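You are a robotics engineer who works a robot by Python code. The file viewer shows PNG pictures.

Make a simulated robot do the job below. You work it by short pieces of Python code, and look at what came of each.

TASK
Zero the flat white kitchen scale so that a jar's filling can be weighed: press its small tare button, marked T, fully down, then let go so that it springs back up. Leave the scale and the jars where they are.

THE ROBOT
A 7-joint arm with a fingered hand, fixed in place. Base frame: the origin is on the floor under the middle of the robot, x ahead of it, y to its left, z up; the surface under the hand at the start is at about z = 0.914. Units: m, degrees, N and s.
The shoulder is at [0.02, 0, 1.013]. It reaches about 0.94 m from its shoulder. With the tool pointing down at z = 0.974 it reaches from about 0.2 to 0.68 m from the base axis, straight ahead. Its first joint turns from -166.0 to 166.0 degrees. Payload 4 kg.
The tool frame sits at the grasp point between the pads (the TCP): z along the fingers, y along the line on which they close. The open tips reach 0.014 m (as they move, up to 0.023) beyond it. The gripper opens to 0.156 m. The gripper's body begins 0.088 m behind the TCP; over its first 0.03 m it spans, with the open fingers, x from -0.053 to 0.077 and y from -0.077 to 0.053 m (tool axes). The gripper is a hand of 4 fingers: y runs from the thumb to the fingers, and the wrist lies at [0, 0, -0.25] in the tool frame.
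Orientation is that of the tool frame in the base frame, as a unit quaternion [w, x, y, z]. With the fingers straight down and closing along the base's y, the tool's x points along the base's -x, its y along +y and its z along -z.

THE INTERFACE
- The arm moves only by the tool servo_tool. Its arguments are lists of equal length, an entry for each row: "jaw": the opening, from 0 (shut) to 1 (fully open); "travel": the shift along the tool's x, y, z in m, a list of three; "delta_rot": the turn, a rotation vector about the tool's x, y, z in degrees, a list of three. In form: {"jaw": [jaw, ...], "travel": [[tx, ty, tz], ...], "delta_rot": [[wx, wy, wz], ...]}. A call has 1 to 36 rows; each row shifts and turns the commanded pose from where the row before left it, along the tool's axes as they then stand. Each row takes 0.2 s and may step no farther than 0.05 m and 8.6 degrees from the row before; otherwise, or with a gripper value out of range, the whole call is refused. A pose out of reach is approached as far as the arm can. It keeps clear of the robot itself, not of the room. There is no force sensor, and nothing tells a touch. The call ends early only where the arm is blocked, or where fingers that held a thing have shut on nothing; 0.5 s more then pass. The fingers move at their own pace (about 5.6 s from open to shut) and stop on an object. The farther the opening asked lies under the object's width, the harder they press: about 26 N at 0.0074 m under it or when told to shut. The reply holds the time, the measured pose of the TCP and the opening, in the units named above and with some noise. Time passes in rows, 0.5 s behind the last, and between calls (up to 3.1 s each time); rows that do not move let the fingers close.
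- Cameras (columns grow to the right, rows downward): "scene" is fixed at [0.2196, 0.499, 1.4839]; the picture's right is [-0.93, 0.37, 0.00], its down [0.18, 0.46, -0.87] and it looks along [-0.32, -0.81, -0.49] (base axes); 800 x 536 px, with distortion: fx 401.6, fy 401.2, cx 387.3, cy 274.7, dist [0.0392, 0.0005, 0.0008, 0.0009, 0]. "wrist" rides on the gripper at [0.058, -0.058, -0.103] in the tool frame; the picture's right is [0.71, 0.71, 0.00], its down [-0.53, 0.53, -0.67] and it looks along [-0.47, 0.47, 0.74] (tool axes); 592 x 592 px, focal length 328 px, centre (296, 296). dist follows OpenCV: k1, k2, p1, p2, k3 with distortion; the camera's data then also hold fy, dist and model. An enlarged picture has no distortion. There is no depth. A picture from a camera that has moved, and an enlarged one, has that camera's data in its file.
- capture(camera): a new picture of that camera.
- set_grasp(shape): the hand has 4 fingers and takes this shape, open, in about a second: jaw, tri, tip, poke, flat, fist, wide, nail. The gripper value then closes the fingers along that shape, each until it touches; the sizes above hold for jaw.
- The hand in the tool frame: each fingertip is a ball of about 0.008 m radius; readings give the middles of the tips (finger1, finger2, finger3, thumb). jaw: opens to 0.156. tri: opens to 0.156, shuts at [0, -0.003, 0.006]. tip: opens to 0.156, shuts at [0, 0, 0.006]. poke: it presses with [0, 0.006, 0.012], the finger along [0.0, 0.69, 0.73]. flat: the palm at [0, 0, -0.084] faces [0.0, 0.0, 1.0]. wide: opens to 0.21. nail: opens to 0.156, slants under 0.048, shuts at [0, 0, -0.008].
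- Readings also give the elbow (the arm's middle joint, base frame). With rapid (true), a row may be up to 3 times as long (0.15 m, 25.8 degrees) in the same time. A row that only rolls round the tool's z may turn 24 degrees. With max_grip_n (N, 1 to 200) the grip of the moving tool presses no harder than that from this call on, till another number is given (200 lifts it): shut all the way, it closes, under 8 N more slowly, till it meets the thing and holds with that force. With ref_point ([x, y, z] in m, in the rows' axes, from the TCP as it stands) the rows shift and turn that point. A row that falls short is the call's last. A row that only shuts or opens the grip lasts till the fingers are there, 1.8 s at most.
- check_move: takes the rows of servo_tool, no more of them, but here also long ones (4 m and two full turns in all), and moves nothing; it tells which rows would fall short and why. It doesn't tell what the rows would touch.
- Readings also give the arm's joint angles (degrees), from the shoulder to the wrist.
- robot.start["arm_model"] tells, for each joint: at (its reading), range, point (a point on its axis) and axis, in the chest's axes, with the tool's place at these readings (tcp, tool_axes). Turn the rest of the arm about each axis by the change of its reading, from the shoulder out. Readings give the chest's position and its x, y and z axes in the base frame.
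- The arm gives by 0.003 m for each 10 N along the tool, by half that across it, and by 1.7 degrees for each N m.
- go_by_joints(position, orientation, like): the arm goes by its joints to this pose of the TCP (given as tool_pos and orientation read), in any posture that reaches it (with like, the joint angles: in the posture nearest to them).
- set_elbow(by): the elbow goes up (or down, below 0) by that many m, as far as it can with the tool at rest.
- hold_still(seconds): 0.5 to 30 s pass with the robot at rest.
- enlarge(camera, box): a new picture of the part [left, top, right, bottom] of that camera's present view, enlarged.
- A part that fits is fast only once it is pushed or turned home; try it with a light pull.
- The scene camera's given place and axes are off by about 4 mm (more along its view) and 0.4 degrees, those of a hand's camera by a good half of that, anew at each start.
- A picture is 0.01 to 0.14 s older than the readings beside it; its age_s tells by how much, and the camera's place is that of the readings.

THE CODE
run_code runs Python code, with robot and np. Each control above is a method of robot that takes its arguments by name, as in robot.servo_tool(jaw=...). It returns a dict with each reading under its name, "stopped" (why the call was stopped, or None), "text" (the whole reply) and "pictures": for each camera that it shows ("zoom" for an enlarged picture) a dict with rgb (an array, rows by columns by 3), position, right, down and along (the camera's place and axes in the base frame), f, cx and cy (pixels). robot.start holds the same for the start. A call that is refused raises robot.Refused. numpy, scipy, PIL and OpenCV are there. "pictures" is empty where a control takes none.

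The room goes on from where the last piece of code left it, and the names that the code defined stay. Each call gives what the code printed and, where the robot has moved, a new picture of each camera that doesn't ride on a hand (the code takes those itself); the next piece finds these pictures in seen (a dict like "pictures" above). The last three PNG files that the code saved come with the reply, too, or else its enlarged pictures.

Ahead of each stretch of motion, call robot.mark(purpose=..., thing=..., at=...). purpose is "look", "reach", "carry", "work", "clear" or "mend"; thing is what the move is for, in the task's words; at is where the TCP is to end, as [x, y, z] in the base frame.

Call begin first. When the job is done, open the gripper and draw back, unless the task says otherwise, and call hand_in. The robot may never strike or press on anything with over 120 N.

Request:
begin()

```text
The code runs in /workdir/runs/start0.
time: 0.0
tool_pos: [0.3709, -0.3119, 1.1198]
orientation: [0.0, 0.001, 1.0, 0.0]
width: 0.1557
shape: jaw
fingertips: [[0.0856, -0.0003, 0.0064], [-0.0009, 0.0863, 0.005], [-0.0861, 0.0, 0.0066], [0.0006, -0.0858, 0.006]]
joint angles: [-83.6, -39.6, -87.2, 76.6, 139.4, -102.0, 77.1]
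elbow: [0.0345, -0.2091, 1.2659]
chest position: [-0.0008, -0.001, 1.0121]
chest axes: [[1.0, 0.0002, 0.0], [-0.0002, 1.0, 0.0], [0.0, 0.0, 1.0]]
at 0 s; pictures: scene
```

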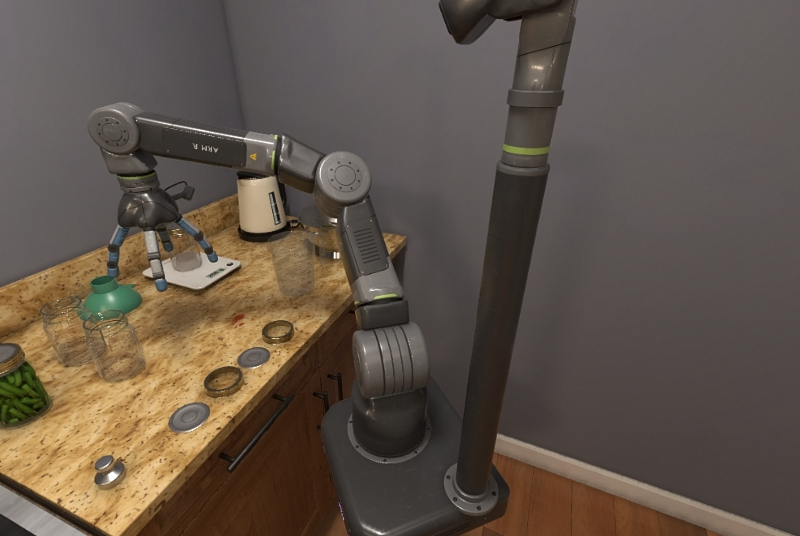

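```python
from PIL import Image
print(robot.start.keys())
print(robot.start['arm_model'])
z=robot.enlarge(camera='scene',box=[130,210,260,310])
w=robot.capture(camera='wrist')
print(w['text'])
Z1=z['pictures']['zoom']; W1=w['pictures']['wrist']
Image.fromarray(Z1['rgb']).save('z1.png'); Image.fromarray(W1['rgb']).save('w1.png')
print({k:v for k,v in Z1.items() if k!='rgb'},Z1['rgb'].shape)
print({k:v for k,v in W1.items() if k!='rgb'})
```

```text
dict_keys(['stopped', 'text', 'time', 'tool_pos', 'orientation', 'width', 'shape', 'fingertips', 'joint angles', 'elbow', 'chest position', 'chest axes', 'pictures', 'arm_model'])
{'at': [-83.58, -39.58, -87.19, 76.55, 139.38, -102.02, 77.08], 'range': [[-164.0, 164.0], [-84.0, 118.0], [-147.0, 147.0], [2.0, 147.0], [-164.0, 164.0], [-115.0, 55.0], [-172.0, 172.0]], 'point': [[0.02, 0.0, -0.1647], [0.02, 0.0, 0.0], [0.013, -0.0619, 0.0753], [0.0339, -0.209, 0.2522], [0.1338, -0.2568, 0.3043], [0.3699, -0.3112, 0.3562], [0.37, -0.3112, 0.2862]], 'axis': [[0.0, 0.0, -1.0], [-0.9937, 0.1119, 0.0], [-0.0713, -0.6331, 0.7708], [0.0373, 0.7705, 0.6364], [0.9529, -0.2193, 0.2096], [-0.2244, -0.9745, 0.0002], [0.0014, -0.0005, -1.0]], 'slides': [False, False, False, False, False, False, False], 'tcp': [0.3702, -0.3113, 0.1059], 'tool_axes': [[-1.0, 0.0008, -0.0014], [0.0008, 1.0, -0.0005], [0.0014, -0.0005, -1.0]]}
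taken
{'position': array([0.2196, 0.499 , 1.4839]), 'right': array([-0.9306,  0.3661,  0.    ]), 'down': array([ 0.1811,  0.4603, -0.8691]), 'along': array([-0.3182, -0.8088, -0.4946]), 'f': 2163.8, 'cx': 1425.2, 'cy': 347.8, 'age_s': 0.037} (538, 800, 3)
{'position': array([ 0.3123, -0.3696,  1.2211]), 'right': array([-7.058e-01,  7.084e-01, -4.000e-04]), 'down': array([0.526 , 0.5245, 0.6696]), 'along': array([ 0.4746,  0.4723, -0.7428]), 'f': 328.0, 'cx': 296.0, 'cy': 296.0, 'age_s': 0.047}
at 0 s; pictures: z1.png, w1.png
```

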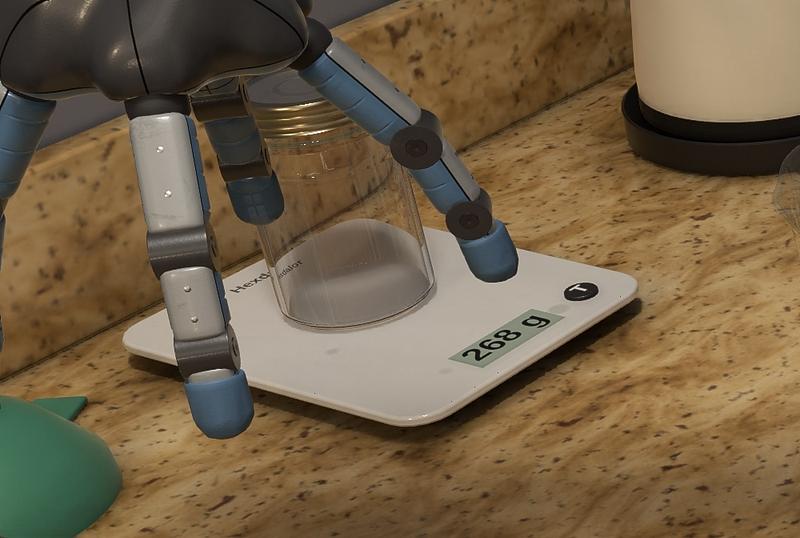

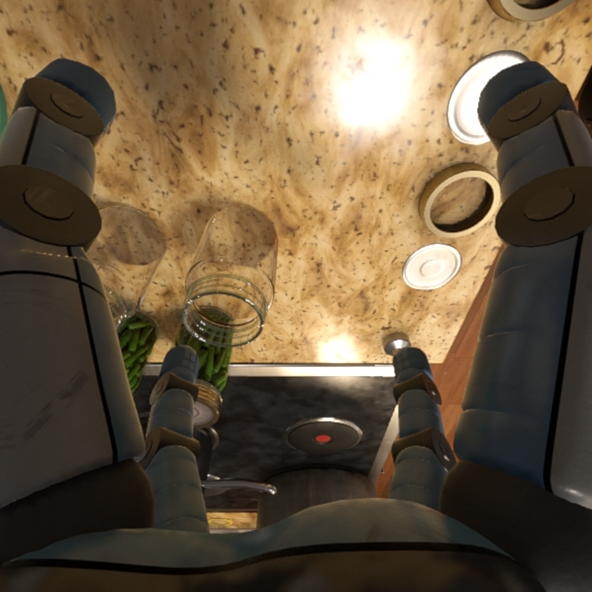

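```python
def ray(P,u,v):
    d=P['along']+P['right']*(u-P['cx'])/P['f']+P['down']*(v-P['cy'])/P['f']
    return np.array(P['position']),d/np.linalg.norm(d)
def onz(P,u,v,z):
    o,d=ray(P,u,v); return o+d*(z-o[2])/d[2]
def proj(P,X):
    d=np.array(X)-P['position']; a=d@P['along']
    return np.array([P['cx']+P['f']*(d@P['right'])/a,P['cy']+P['f']*(d@P['down'])/a])
for zz in (0.925,0.935,0.945):
    print(zz,'T',onz(Z1,581,290,zz).round(4),'corners',[onz(Z1,*p,zz).round(3) for p in [(645,280),(415,427),(112,342)]],'jar',onz(Z1,358,285,zz).round(3))
Z2=robot.enlarge(camera='scene',box=[190,245,250,295])['pictures']['zoom']
Z3=robot.enlarge(camera='scene',box=[150,160,360,320])['pictures']['zoom']
Image.fromarray(Z2['rgb']).save('z2.png');Image.fromarray(Z3['rgb']).save('z3.png')
print({k:v for k,v in Z2.items() if k!='rgb'},Z2['rgb'].shape)
print({k:v for k,v in Z3.items() if k!='rgb'},Z3['rgb'].shape)
```

```text
0.925 T [ 0.2671 -0.6439  0.925 ] corners [array([ 0.234, -0.643,  0.925]), array([ 0.35 , -0.523,  0.925]), array([ 0.499, -0.673,  0.925])] jar [ 0.381 -0.695  0.925]
0.935 T [ 0.2662 -0.6234  0.935 ] corners [array([ 0.233, -0.623,  0.935]), array([ 0.348, -0.505,  0.935]), array([ 0.494, -0.652,  0.935])] jar [ 0.378 -0.674  0.935]
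0.945 T [ 0.2654 -0.603   0.945 ] corners [array([ 0.233, -0.602,  0.945]), array([ 0.345, -0.487,  0.945]), array([ 0.489, -0.631,  0.945])] jar [ 0.375 -0.652  0.945]
{'position': array([0.2196, 0.499 , 1.4839]), 'right': array([-0.9306,  0.3661,  0.    ]), 'down': array([ 0.1811,  0.4603, -0.8691]), 'along': array([-0.3182, -0.8088, -0.4946]), 'f': 4331.1, 'cx': 2192.9, 'cy': 319.3, 'age_s': 0.037} (538, 800, 3)
{'position': array([0.2196, 0.499 , 1.4839]), 'right': array([-0.9306,  0.3661,  0.    ]), 'down': array([ 0.1811,  0.4603, -0.8691]), 'along': array([-0.3182, -0.8088, -0.4946]), 'f': 1350.9, 'cx': 840.2, 'cy': 385.1, 'age_s': 0.037} (538, 800, 3)
at 0 s; pictures: z2.png, z3.png
```

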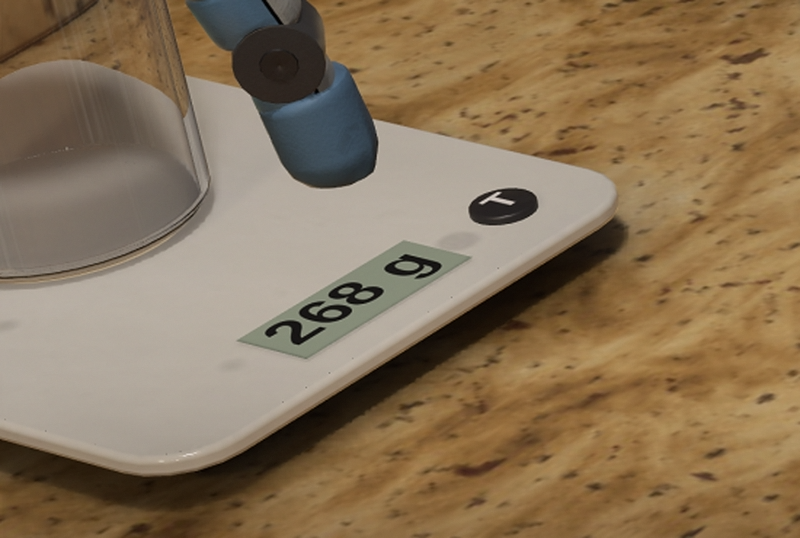

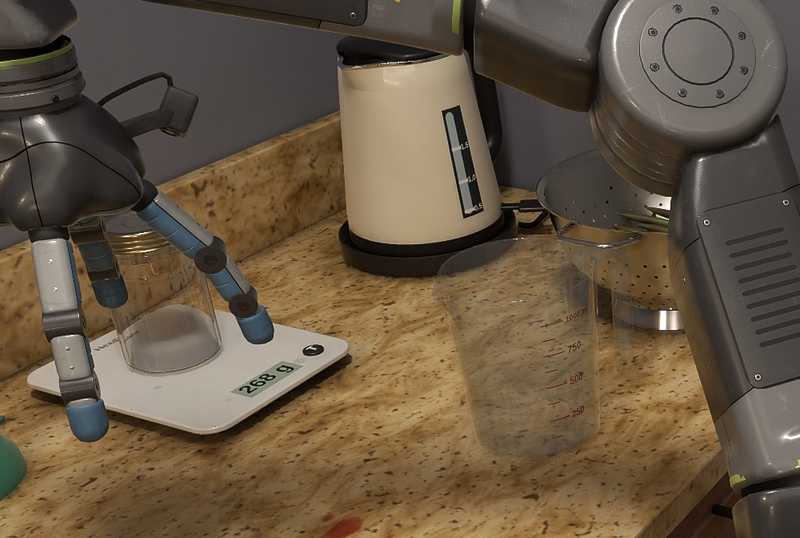

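```python
for zz in (0.93,0.935,0.94): print('T',onz(Z2,503,203,zz).round(4))
print('jug',onz(Z3,540,430,0.914).round(3),'kettle',onz(Z3,425,245,0.914).round(3),'colander',onz(Z3,650,310,0.914).round(3))
jug=onz(Z3,540,430,0.914)
for h in (0.12,0.15,0.18): print(h,proj(Z3,jug+[0,0,h]), proj(Z3,[0.378,-0.674,0.935+h]))
robot.mark(purpose='reach',thing='tare button of the kitchen scale',at=[0.266,-0.623,1.02])
r=robot.set_grasp(shape='poke'); print(r['text'])
W=robot.capture(camera='wrist')['pictures']['wrist']; Image.fromarray(W['rgb']).save('w2.png')
Z=robot.enlarge(camera='scene',box=[80,160,260,310])['pictures']['zoom']; Image.fromarray(Z['rgb']).save('z4.png')
```

```text
T [ 0.2667 -0.634   0.93  ]
T [ 0.2662 -0.6238  0.935 ]
T [ 0.2658 -0.6136  0.94  ]
jug [ 0.105 -0.453  0.914] kettle [ 0.148 -0.866  0.914] colander [-0.032 -0.632  0.914]
0.12 [522.70735434 295.63591279] [138.45396095 216.62437176]
0.15 [518.06376713 259.60910208] [128.95016321 182.19453899]
0.18 [513.28233132 222.51280669] [119.18541009 146.81933147]
time: 1.6
tool_pos: [0.3708, -0.312, 1.1199]
orientation: [0.0, 0.001, 1.0, 0.0]
width: 0.0
shape: poke
fingertips: [[0.0219, 0.0003, -0.0315], [-0.0007, 0.0219, -0.0272], [-0.0213, 0.0, -0.0296], [0.0004, 0.003, 0.0052]]
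joint angles: [-83.6, -39.6, -87.2, 76.5, 139.4, -102.0, 77.1]
elbow: [0.0345, -0.2091, 1.2659]
chest position: [-0.0008, -0.001, 1.0121]
chest axes: [[1.0, 0.0, 0.0], [0.0, 1.0, 0.0], [0.0, 0.0, 1.0]]
at 2 s; pictures: scene, w2.png, z4.png
```

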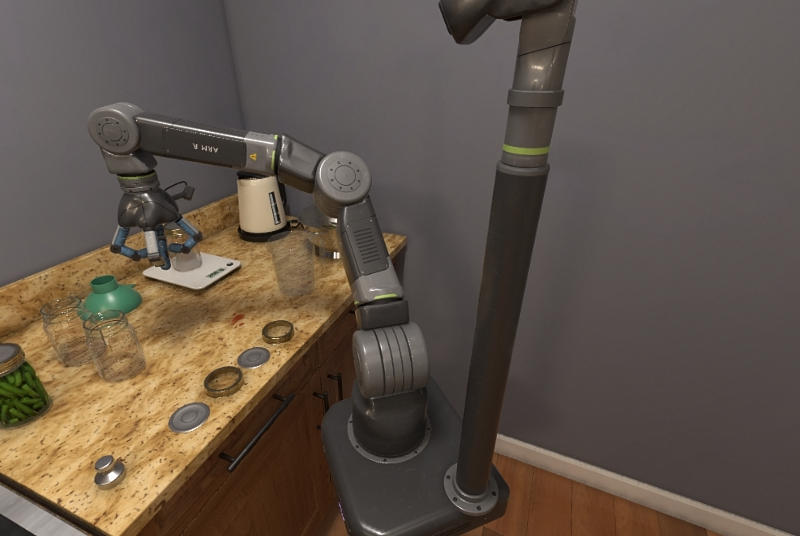

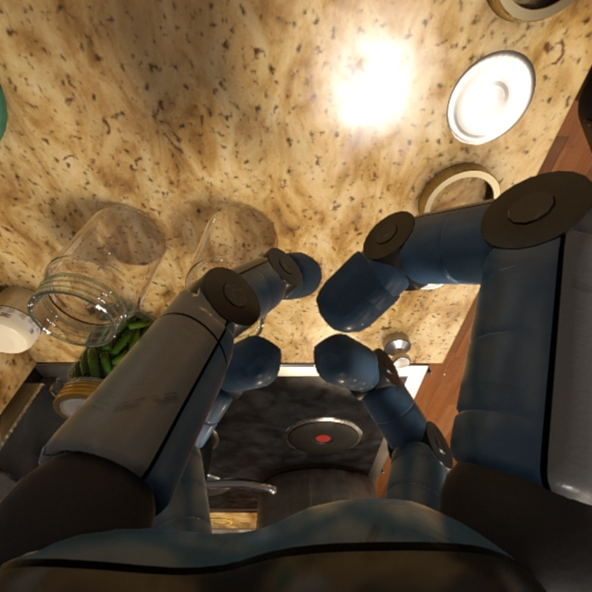

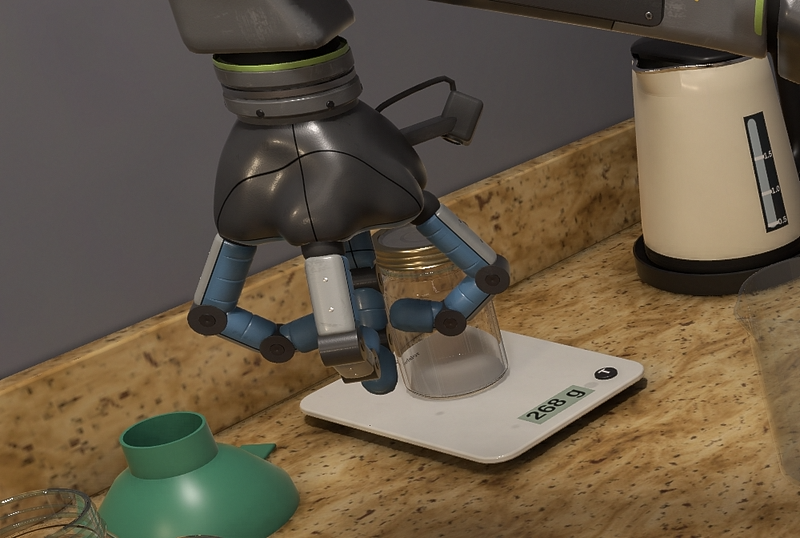

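```python
from scipy.spatial.transform import Rotation as Rot, Slerp
def q2R(q): return Rot.from_quat([q[1],q[2],q[3],q[0]])
cmd_p=np.array(r['tool_pos']); cmd_R=q2R(r['orientation'])
R0=Rot.from_matrix(np.diag([-1,1,-1]))
def ori(yaw,lean,az=-68.5):
    a=np.radians(az); d=np.array([np.cos(a),np.sin(a),0])
    ax=np.cross([0,0,-1],d)
    return Rot.from_rotvec(ax*np.radians(lean))*Rot.from_euler('z',yaw,degrees=True)*R0
def rows_from(poses,p0,Rr,jaw=1.0):
    T=[];D=[]
    for p,R in poses:
        T.append(Rr.inv().apply(p-p0).tolist()); D.append(np.degrees((Rr.inv()*R).as_rotvec()).tolist()); p0,Rr=p,R
    return dict(jaw=[jaw]*len(T),travel=T,delta_rot=D)
B=np.array([0.266,-0.623,0.935])
for yaw,lean in [(30,0),(30,10),(30,15),(30,20)]:
    Rt=ori(yaw,lean)
    c=robot.check_move(**rows_from([(B+[0,0,0.12],Rt),(B+[0,-0.015,0.05],Rt),(B+[0,-0.015,0.0],Rt)],cmd_p,cmd_R))
    print(yaw,lean,Rt.as_matrix().T.round(2).tolist(),c['text'])
```

```text
30 0 [[-0.87, -0.5, -0.0], [-0.5, 0.87, 0.0], [0.0, 0.0, -1.0]] would fall short: row 1, 2, 3 (row 1: the arm is stretched; short by 0.056 m and 5.0 degrees; no clear posture reaches the last pose from here; it does with the tool turned by [-13.0, -8.0, 0.0] degrees about the base axes)
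fingertips at the last pose, as now bent (base frame): [[0.247, -0.649, 0.965], [0.255, -0.618, 0.963], [0.284, -0.627, 0.964], [0.265, -0.636, 0.929]]
30 10 [[-0.87, -0.5, 0.03], [-0.49, 0.85, -0.17], [0.06, -0.16, -0.98]] every row is in reach
fingertips at the last pose, as now bent (base frame): [[0.245, -0.644, 0.965], [0.253, -0.614, 0.959], [0.282, -0.622, 0.963], [0.265, -0.637, 0.929]]
30 15 [[-0.87, -0.5, 0.04], [-0.49, 0.83, -0.26], [0.09, -0.24, -0.97]] every row is in reach
fingertips at the last pose, as now bent (base frame): [[0.244, -0.641, 0.965], [0.252, -0.612, 0.957], [0.281, -0.62, 0.962], [0.265, -0.637, 0.929]]
30 20 [[-0.87, -0.49, 0.05], [-0.48, 0.81, -0.34], [0.13, -0.32, -0.94]] every row is in reach
fingertips at the last pose, as now bent (base frame): [[0.243, -0.639, 0.964], [0.252, -0.611, 0.954], [0.28, -0.618, 0.961], [0.266, -0.638, 0.929]]
at 2 s; pictures: scene
```

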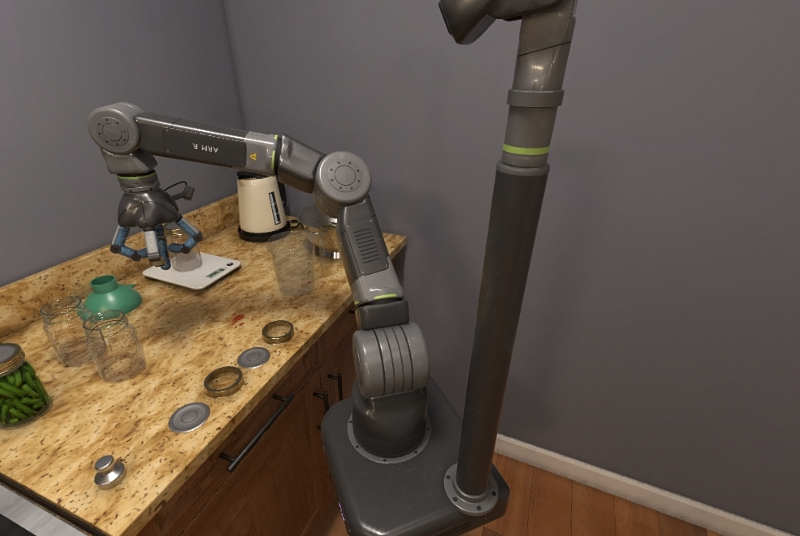

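```python
def go(poses,**kw):
    global cmd_p,cmd_R
    rr=robot.servo_tool(**rows_from(poses,cmd_p,cmd_R),**kw)
    cmd_p,cmd_R=poses[-1]
    print(rr['text']); return rr
def smooth(n):
    t=np.arange(1,n+1)/n; return 0.5-0.5*np.cos(np.pi*t)
Rt=ori(30,16)
H=np.array([0.266,-0.620,1.015])
C=np.array([0.268,-0.59,1.12])
sl=Slerp([0,1],Rot.concatenate([cmd_R,Rt]))
poses=[((1-s)**2*cmd_p+2*s*(1-s)*C+s*s*H, sl(min(1,s))) for s in smooth(15)]
rw=rows_from(poses,cmd_p,cmd_R)
print(np.linalg.norm(rw['travel'],axis=1).max(),np.linalg.norm(rw['delta_rot'],axis=1).max())
c=robot.check_move(**rw); print(c['text'])
if 'every row is in reach' in c['text']:
    robot.mark(purpose='reach',thing='tare button of the kitchen scale',at=H.tolist())
    r=go(poses)
    W3=robot.capture(camera='wrist')['pictures']['wrist']; Image.fromarray(W3['rgb']).save('w3.png')
    u,v=proj(W3,B); print(u,v)
    WZ3=robot.enlarge(camera='wrist',box=[int(u-70),int(v-70),int(u+70),int(v+70)])['pictures']['zoom']; Image.fromarray(WZ3['rgb']).save('wz3.png')
    Z5=robot.enlarge(camera='scene',box=[160,190,290,295])['pictures']['zoom']; Image.fromarray(Z5['rgb']).save('z5.png')
```

```text
0.04182131358992901 3.5554436280266666
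every row is in reach
fingertips at the last pose, as now bent (base frame): [[0.244, -0.623, 1.045], [0.252, -0.594, 1.036], [0.281, -0.602, 1.042], [0.265, -0.619, 1.009]]
time: 5.2
tool_pos: [0.2669, -0.6191, 1.0138]
orientation: [0.015, -0.257, 0.956, -0.137]
width: 0.0
shape: poke
fingertips: [[0.0229, 0.0001, -0.0317], [0.0004, 0.023, -0.0317], [-0.0238, 0.0001, -0.0314], [0.0003, 0.0004, 0.006]]
joint angles: [-79.9, -60.8, -96.7, 55.9, 111.3, -86.5, 16.1]
elbow: [0.0058, -0.2904, 1.1681]
joints allow a turn about the tool's z of: [160.0, -190.0]
chest position: [-0.0008, -0.001, 1.0121]
chest axes: [[1.0, 0.0, 0.0], [0.0, 1.0, 0.0], [0.0, 0.0, 1.0]]
316.16599200804734 215.18539205486582
at 5 s; pictures: scene, w3.png, wz3.png, z5.png
```

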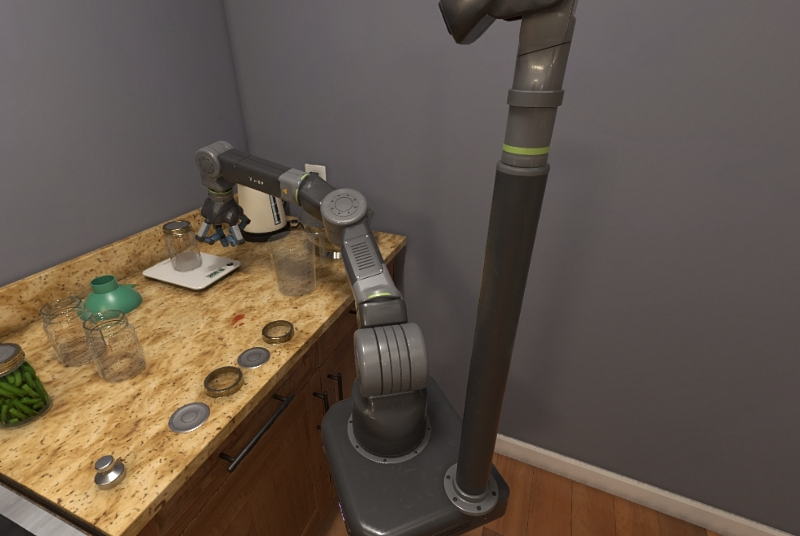

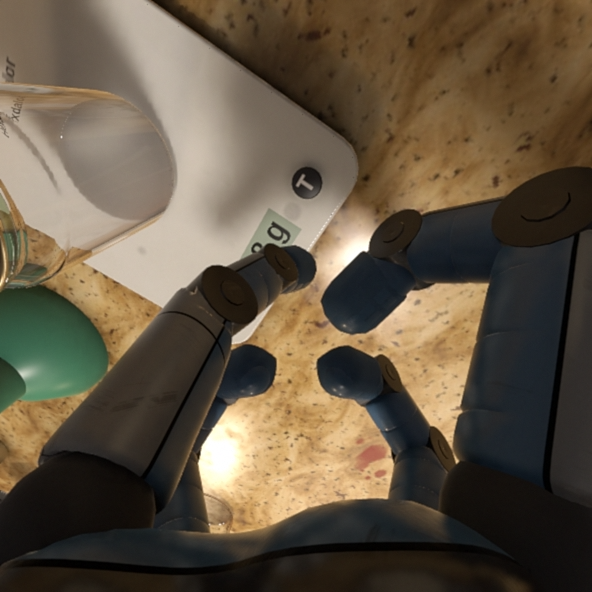

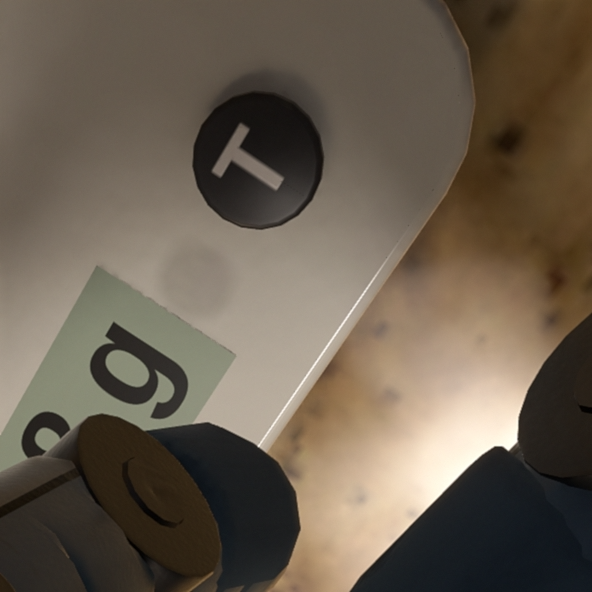

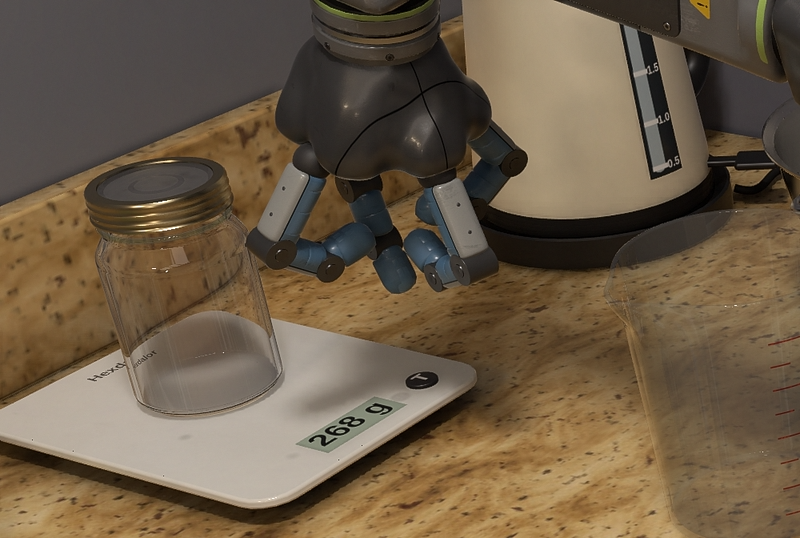

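```python
import cv2
def tri(rays):
    A=np.zeros((3,3));b=np.zeros(3)
    for o,d in rays:
        M=np.eye(3)-np.outer(d,d);A+=M;b+=M@o
    X=np.linalg.solve(A,b)
    return X,[np.linalg.norm(np.cross(X-o,d)) for o,d in rays]
print(tri([ray(Z2,503,203),ray(WZ3,258,162)]))
print(tri([ray(Z5,422,379),ray(WZ3,258,162)]))
def tipw(rr,i=3): return np.array(rr['tool_pos'])+q2R(rr['orientation']).apply(rr['fingertips'][i])
tp=tipw(r); print('tip',tp,proj(Z5,tp),proj(WZ3,tp))
Z6=robot.enlarge(camera='scene',box=[200,228,255,280])['pictures']['zoom']
def ann(P,rr,name,pts=()):
    im=P['rgb'].copy()
    for i in range(4):
        X=tipw(rr,i); u,v=proj(P,X); rad=P['f']*0.008/((X-P['position'])@P['along'])
        cv2.circle(im,(int(round(u)),int(round(v))),int(rad),(0,255,0),1); cv2.circle(im,(int(round(u)),int(round(v))),2,(0,255,0),-1)
    for X in pts:
        u,v=proj(P,X); cv2.drawMarker(im,(int(round(u)),int(round(v))),(255,0,0),cv2.MARKER_CROSS,12,1)
    Image.fromarray(im).save(name)
Bt,_=tri([ray(Z2,503,203),ray(WZ3,258,162)])
ann(Z6,r,'z6.png',[Bt])
WZ4=robot.enlarge(camera='wrist',box=[180,160,430,410])['pictures']['zoom']
ann(WZ4,r,'wz4.png',[Bt])
```

```text
(array([ 0.26783603, -0.6409326 ,  0.92679826]), [np.float64(0.0009070275580025408), np.float64(0.0009070275580025604)])
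(array([ 0.26783761, -0.64087741,  0.92642133]), [np.float64(0.0009690994756541002), np.float64(0.0009690994756540583)])
tip [ 0.26703989 -0.62044369  1.00793272] [394.77373694 263.45318811] [209.9494048  523.20300164]
at 5 s; pictures: z6.png, wz4.png
```

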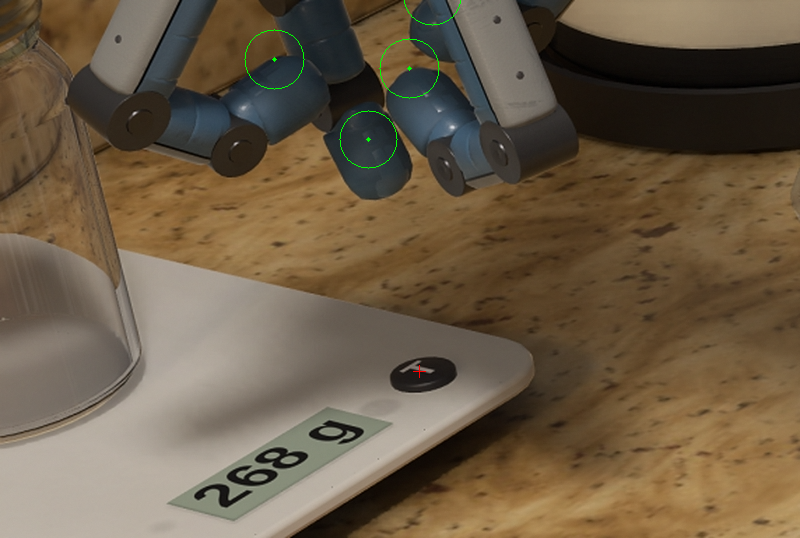

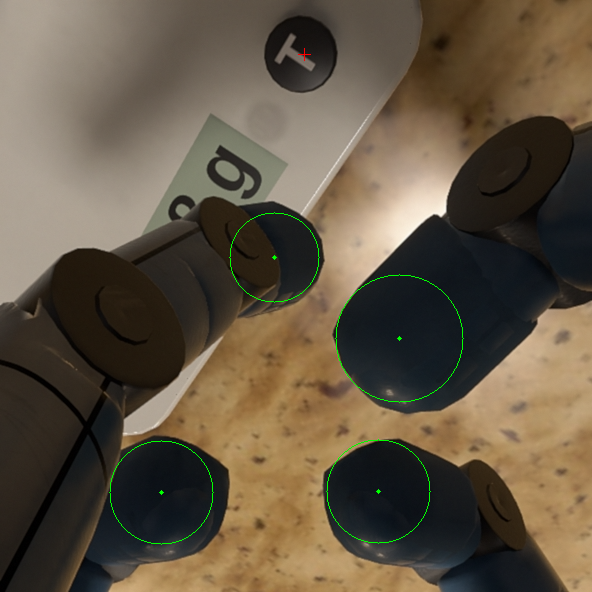

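```python
off=np.array([14,29])
o1=ray(Z6,423-off[0],372-off[1]); 
for wo in ([0,0],[4,4]):
    o2=ray(WZ4,301-wo[0],55-wo[1]); X,e=tri([o1,o2]); print(X.round(4),np.round(e,4))
    dist=(X-WZ3['position'])@WZ3['along']; print('dia wrist',131/WZ3['f']*dist)
a=onz(Z6,390-14,375-29,X[2]);b=onz(Z6,457-14,371-29,X[2]);print('dia scene',np.linalg.norm(a-b))
# jar position from the wrist picture
pts=np.array([onz(W3,u,v,X[2]-0.003)[:2] for u,v in [(176,175),(160,215),(165,135),(135,104)]])
A=np.c_[2*pts,np.ones(len(pts))]; s=np.linalg.lstsq(A,(pts**2).sum(1),rcond=None)[0]; print('jar',s[:2],np.sqrt(s[2]+s[0]**2+s[1]**2))
for nm,p in dict(f3=[-0.08,-0.012,-0.04],thumb=[-0.012,-0.052,-0.06],body=[-0.04,-0.04,-0.1],cam=[0.058,-0.058,-0.103]).items():
    P=X+[0,0,0.014]+Rt.apply(p); print(nm,P.round(3),np.linalg.norm(P[:2]-s[:2]).round(3))
```

```text
[ 0.2681 -0.6422  0.9353] [0.0009 0.0009]
dia wrist 0.017874999728915274
[ 0.2685 -0.6433  0.9349] [0.0005 0.0005]
dia wrist 0.017877351796723555
dia scene 0.01831377889799187
jar [ 0.38090491 -0.67792698] 0.0373940639654228
f3 [ 0.34  -0.603  0.987] 0.085
thumb [ 0.298 -0.665  1.02 ] 0.084
body [ 0.313 -0.631  1.054] 0.083
cam [ 0.236 -0.694  1.066] 0.146
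at 5 s; pictures: none, as the robot has not moved
```

```python
B=np.array([0.2684,-0.6428,0.935])
tipoff=Rt.apply([0.0002,0.0003,0.006])
err=np.array(r['tool_pos'])-cmd_p; print('err',err)
T1=B+[0,0,0.008+0.016]-tipoff-err*0.7
robot.mark(purpose='reach',thing='tare button of the kitchen scale',at=T1.tolist())
p0=cmd_p.copy(); Cc=np.array([T1[0],T1[1],(T1[2]+p0[2])/2])
r4=go([((1-s)**2*p0+2*s*(1-s)*Cc+s*s*T1,Rt) for s in smooth(6)])
print('tip',tipw(r4),'cmd',cmd_p)
WZ5=robot.enlarge(camera='wrist',box=[220,160,380,320])['pictures']['zoom']; ann(WZ5,r4,'wz5.png',[B])
Z7=robot.enlarge(camera='scene',box=[200,228,255,280])['pictures']['zoom']; ann(Z7,r4,'z7.png',[B])
```

```text
err [ 0.0009  0.0009 -0.0012]
time: 6.9
tool_pos: [0.2676, -0.6423, 0.9657]
orientation: [0.015, -0.257, 0.956, -0.137]
width: 0.0
shape: poke
fingertips: [[0.0229, 0.0001, -0.0317], [0.0004, 0.023, -0.0317], [-0.0238, 0.0001, -0.0314], [0.0003, 0.0004, 0.006]]
joint angles: [-81.5, -64.9, -100.2, 53.9, 109.9, -82.4, 14.7]
elbow: [0.0109, -0.3002, 1.1469]
joints allow a turn about the tool's z of: [160.0, -180.0]
chest position: [-0.0008, -0.001, 1.0121]
chest axes: [[1.0, 0.0, 0.0], [0.0, 1.0, 0.0], [0.0, 0.0, 1.0]]
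tip [ 0.26773989 -0.64364369  0.95983272] cmd [ 0.26748328 -0.64204143  0.9656812 ]
at 7 s; pictures: scene, wz5.png, z7.png
```

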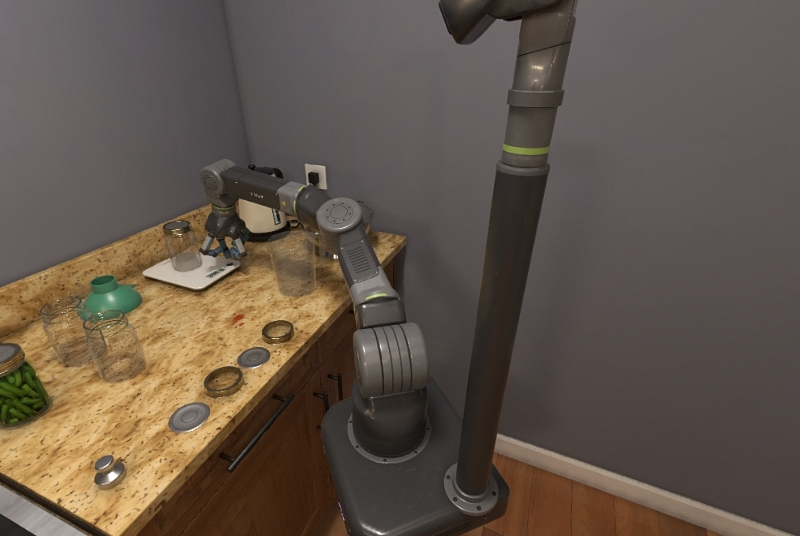

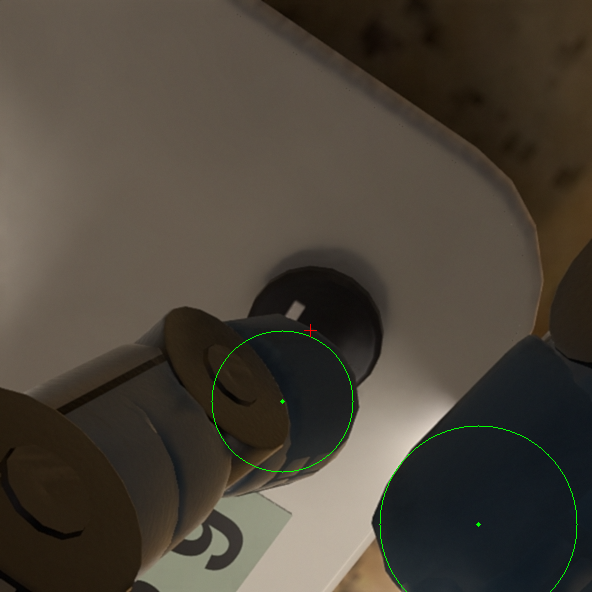

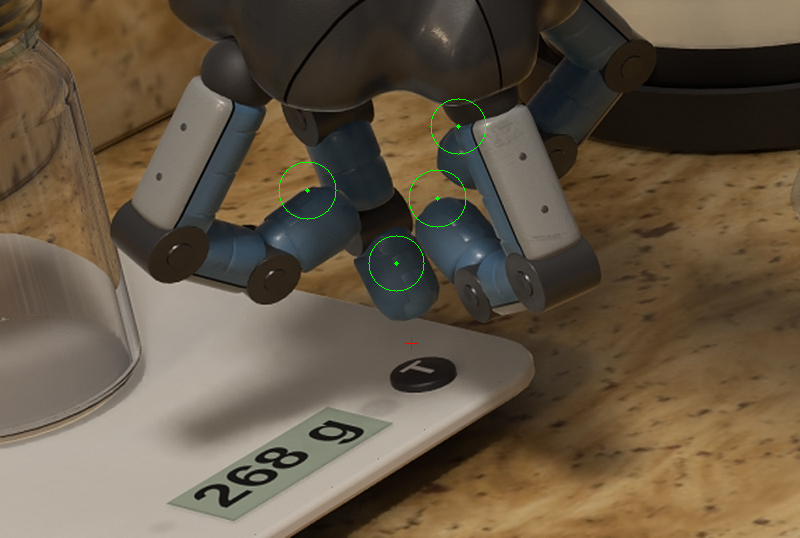

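```python
print('dia',134/WZ5['f']*((B-WZ5['position'])@WZ5['along']), onz(WZ5,316,334,0.935))
T2=B+[0,0,0.008-0.0055]-tipoff
robot.mark(purpose='work',thing='tare button of the kitchen scale',at=T2.tolist())
p0=cmd_p.copy()
poses=[]
for s in [0.2,0.45,0.65,0.78,0.88,0.95,1.0]:
    p=p0+(T2-p0)*s; p[:2]=p0[:2]+(T2-p0)[:2]*min(1,s/0.45); poses.append((p,Rt))
r5=go(poses)
print('tip',tipw(r5),'cmd',cmd_p,'err',np.array(r5['tool_pos'])-cmd_p)
WZ6=robot.enlarge(camera='wrist',box=[200,180,400,380])['pictures']['zoom']; Image.fromarray(WZ6['rgb']).save('wz6.png')
Z8=robot.enlarge(camera='scene',box=[200,228,255,280])['pictures']['zoom']; Image.fromarray(Z8['rgb']).save('z8.png')
```

```text
dia 0.017488784311140402 [ 0.26774028 -0.642097    0.935     ]
time: 8.4
tool_pos: [0.2681, -0.6422, 0.9478]
orientation: [0.017, -0.256, 0.956, -0.14]
width: 0.0
shape: poke
fingertips: [[0.0229, 0.0001, -0.0317], [0.0004, 0.023, -0.0317], [-0.0238, 0.0001, -0.0314], [0.0003, 0.0004, 0.006]]
joint angles: [-80.4, -66.0, -100.3, 56.6, 109.0, -80.2, 16.2]
elbow: [0.0045, -0.3003, 1.1406]
joints allow a turn about the tool's z of: [160.0, -190.0]
chest position: [-0.0009, -0.0009, 1.0121]
chest axes: [[1.0, 0.0, 0.0001], [0.0, 1.0, -0.0001], [-0.0001, 0.0001, 1.0]]
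tip [ 0.26827102 -0.64357137  0.94193996] cmd [ 0.26811328 -0.64141143  0.9433412 ] err [-1.32837092e-05 -7.88567985e-04  4.45879527e-03]
at 8 s; pictures: scene, wz6.png, z8.png
```

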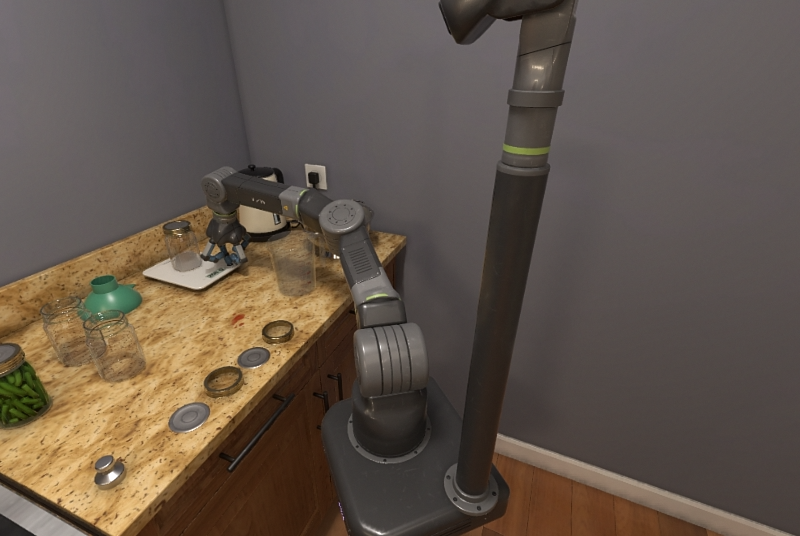

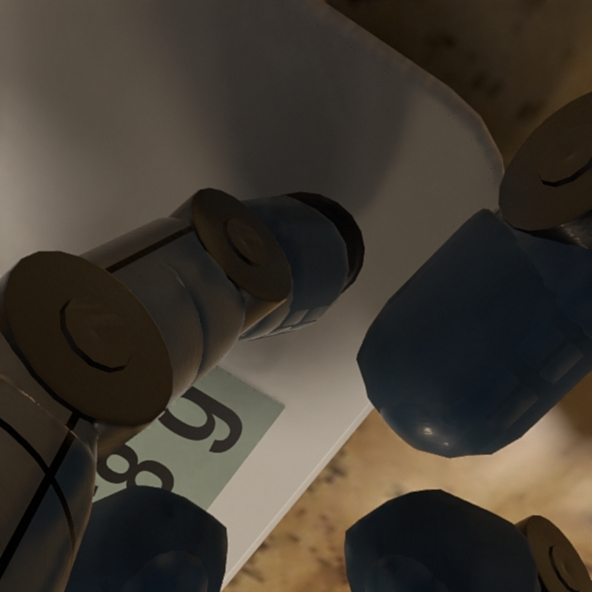

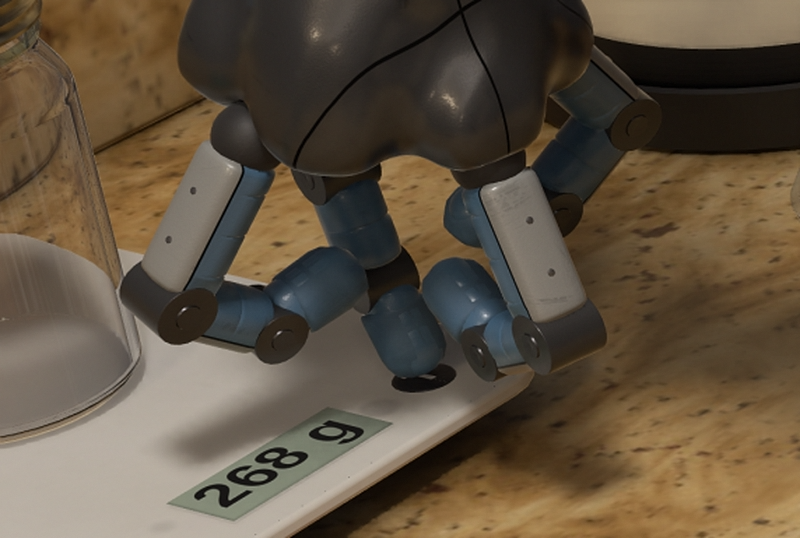

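```python
Z9=robot.enlarge(camera='scene',box=[220,254,242,272])['pictures']['zoom']; Image.fromarray(Z9['rgb']).save('z9.png')
a=Image.fromarray(Z7['rgb'][330:410,370:480]).resize((770,560),Image.BICUBIC); b=Image.fromarray(Z8['rgb'][330:410,370:480]).resize((770,560),Image.BICUBIC)
im=Image.new('RGB',(1540,560)); im.paste(a,(0,0)); im.paste(b,(770,0)); im.save('cmp.png')
print(proj(Z7,B)-proj(Z7,B-[0,0,0.001]))
```

```text
[-0.68551943 -3.12442347]
at 8 s; pictures: z9.png, cmp.png
```

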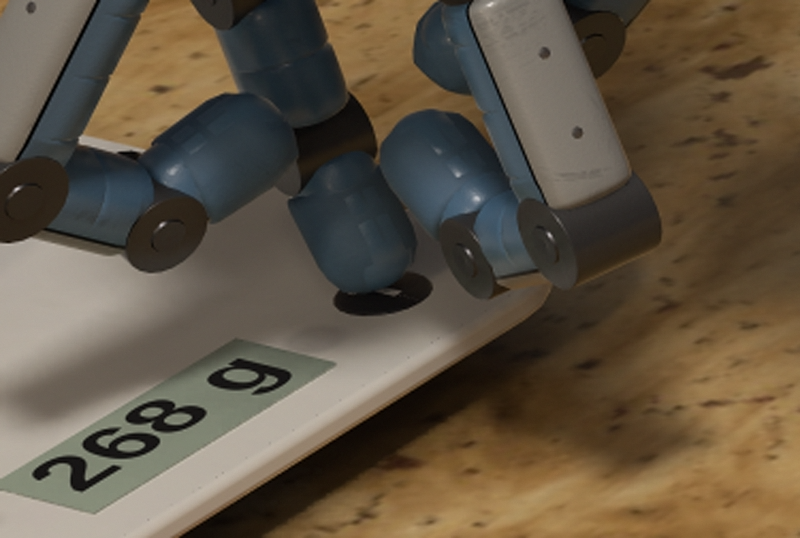

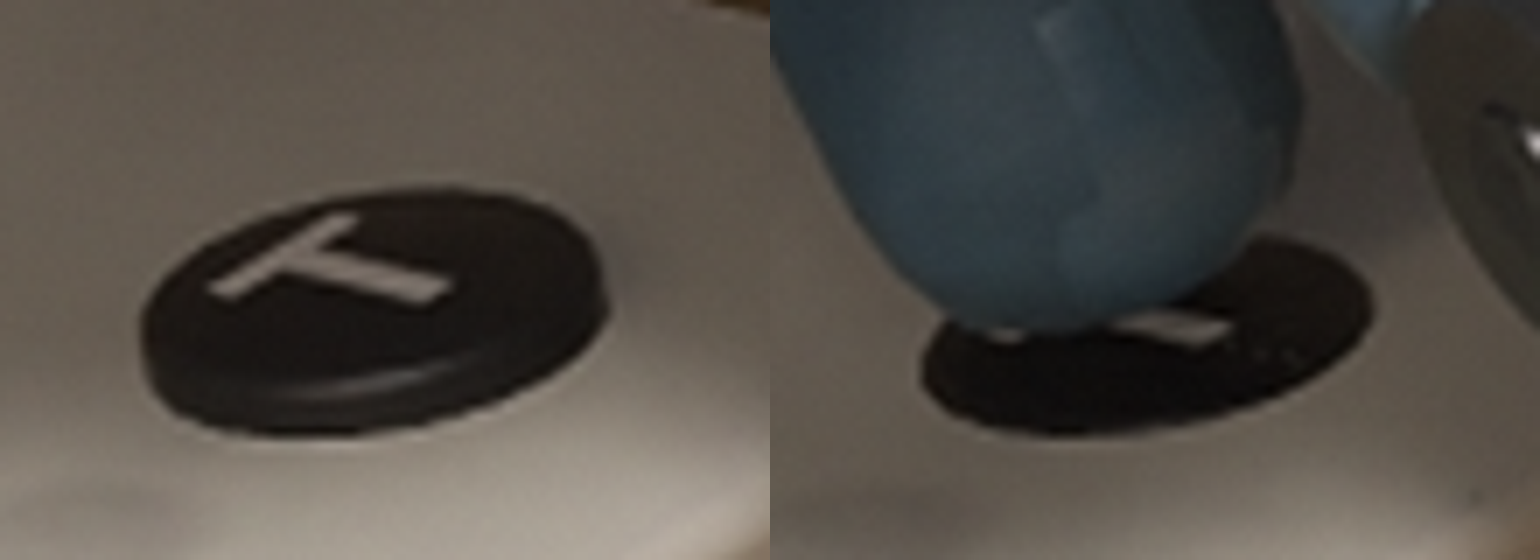

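```python
E=np.array([0.285,-0.54,1.105])
p0=cmd_p.copy(); C1=p0+[0,0,0.05]; C2=p0+[0,0.01,0.13]
poses=[((1-s)**3*p0+3*s*(1-s)**2*C1+3*s*s*(1-s)*C2+s**3*E,Rt) for s in smooth(10)]
c=robot.check_move(**rows_from(poses,cmd_p,cmd_R)); print(c['text'])
if 'every row is in reach' in c['text']:
    robot.mark(purpose='clear',thing='tare button of the kitchen scale',at=E.tolist())
    r6=go(poses)
    Z10=robot.enlarge(camera='scene',box=[200,228,255,280])['pictures']['zoom']; Image.fromarray(Z10['rgb']).save('z10.png')
    Z11=robot.enlarge(camera='scene',box=[130,210,260,310])['pictures']['zoom']; Image.fromarray(Z11['rgb']).save('z11.png')
```

```text
every row is in reach
fingertips at the last pose, as now bent (base frame): [[0.261, -0.543, 1.136], [0.27, -0.512, 1.129], [0.301, -0.52, 1.134], [0.285, -0.541, 1.098]]
time: 10.9
tool_pos: [0.2838, -0.5389, 1.105]
orientation: [0.016, -0.258, 0.956, -0.139]
width: 0.0
shape: poke
fingertips: [[0.0229, 0.0001, -0.0317], [0.0004, 0.023, -0.0317], [-0.0238, 0.0001, -0.0314], [0.0003, 0.0004, 0.006]]
joint angles: [-76.0, -50.4, -90.1, 63.3, 117.8, -93.0, 23.2]
elbow: [-0.0053, -0.2535, 1.2199]
joints allow a turn about the tool's z of: [160.0, -190.0]
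chest position: [-0.0008, -0.001, 1.0121]
chest axes: [[1.0, 0.0, 0.0], [0.0, 1.0, 0.0], [0.0, 0.0, 1.0]]
at 11 s; pictures: scene, z10.png, z11.png
```

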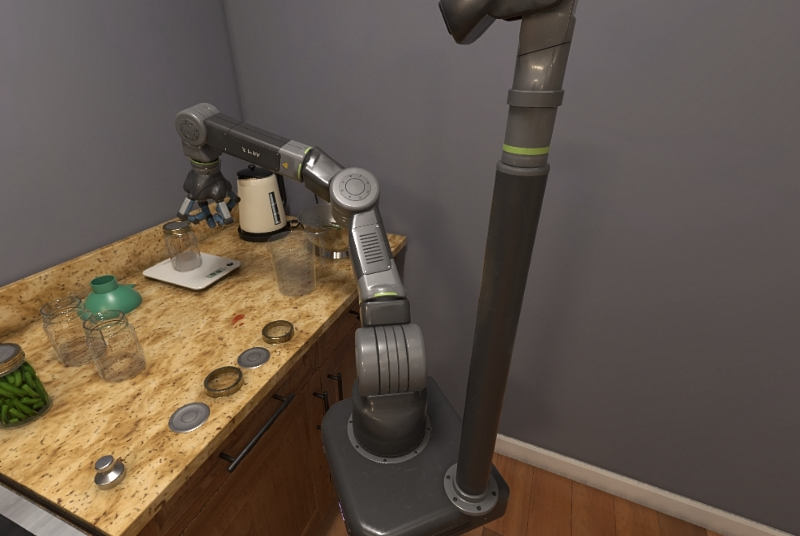

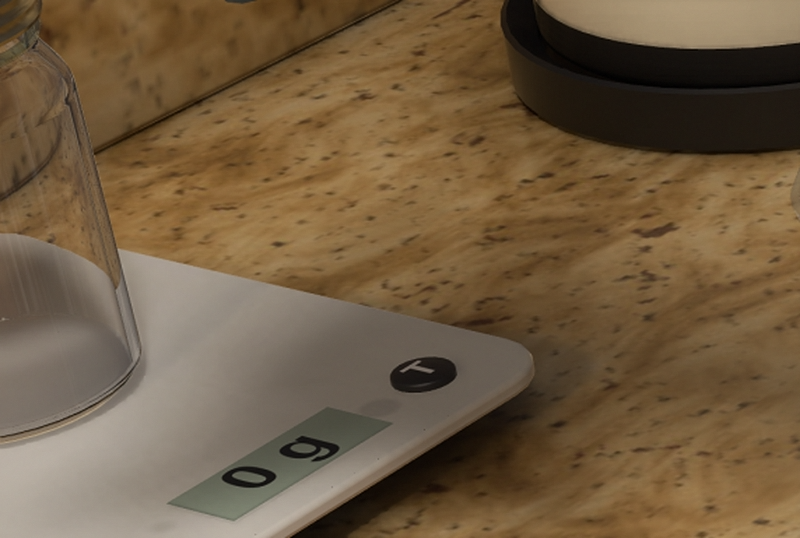

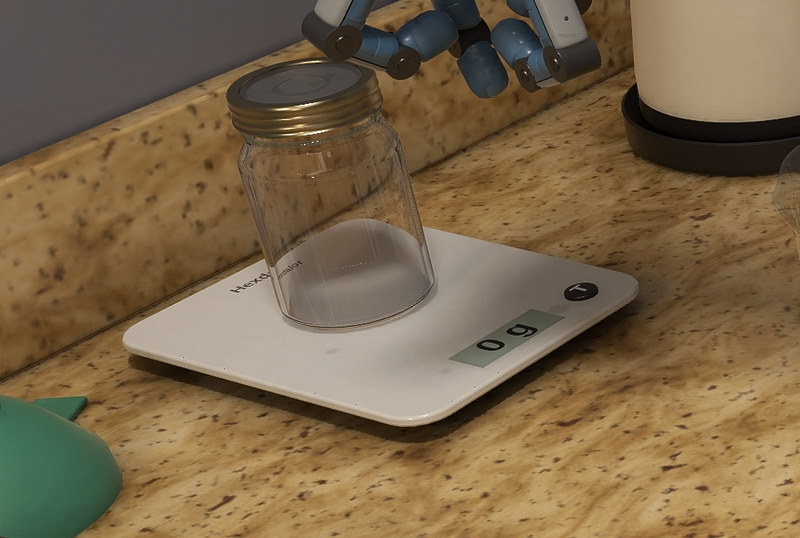

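```python
robot.mark(purpose='clear',thing='tare button of the kitchen scale',at=E.tolist())
r7=robot.set_grasp(shape='jaw'); print(r7['text'])
Z12=robot.enlarge(camera='scene',box=[130,200,270,310])['pictures']['zoom']; Image.fromarray(Z12['rgb']).save('z12.png')
```

```text
time: 11.8
tool_pos: [0.2845, -0.5378, 1.1044]
orientation: [0.016, -0.258, 0.956, -0.138]
width: 0.1496
shape: jaw
fingertips: [[0.0842, -0.0005, 0.0061], [0.0004, 0.0835, 0.0058], [-0.0844, -0.0002, 0.0066], [-0.0002, -0.0806, 0.008]]
joint angles: [-76.0, -50.5, -90.1, 63.3, 117.8, -93.0, 23.2]
elbow: [-0.0042, -0.2513, 1.2194]
chest position: [-0.0008, -0.001, 1.0121]
chest axes: [[1.0, 0.0, 0.0], [0.0, 1.0, 0.0], [0.0, 0.0, 1.0]]
at 12 s; pictures: scene, z12.png
```

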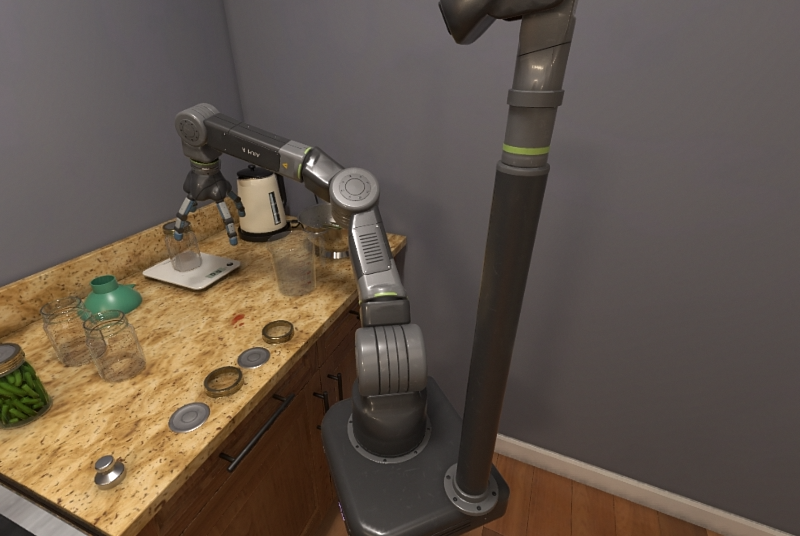

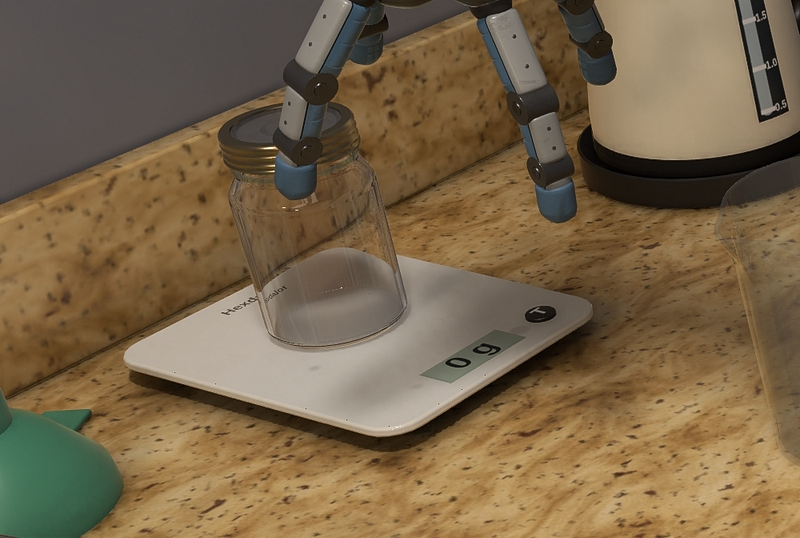

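Request:
hand_in()

```text
Handed in.
```

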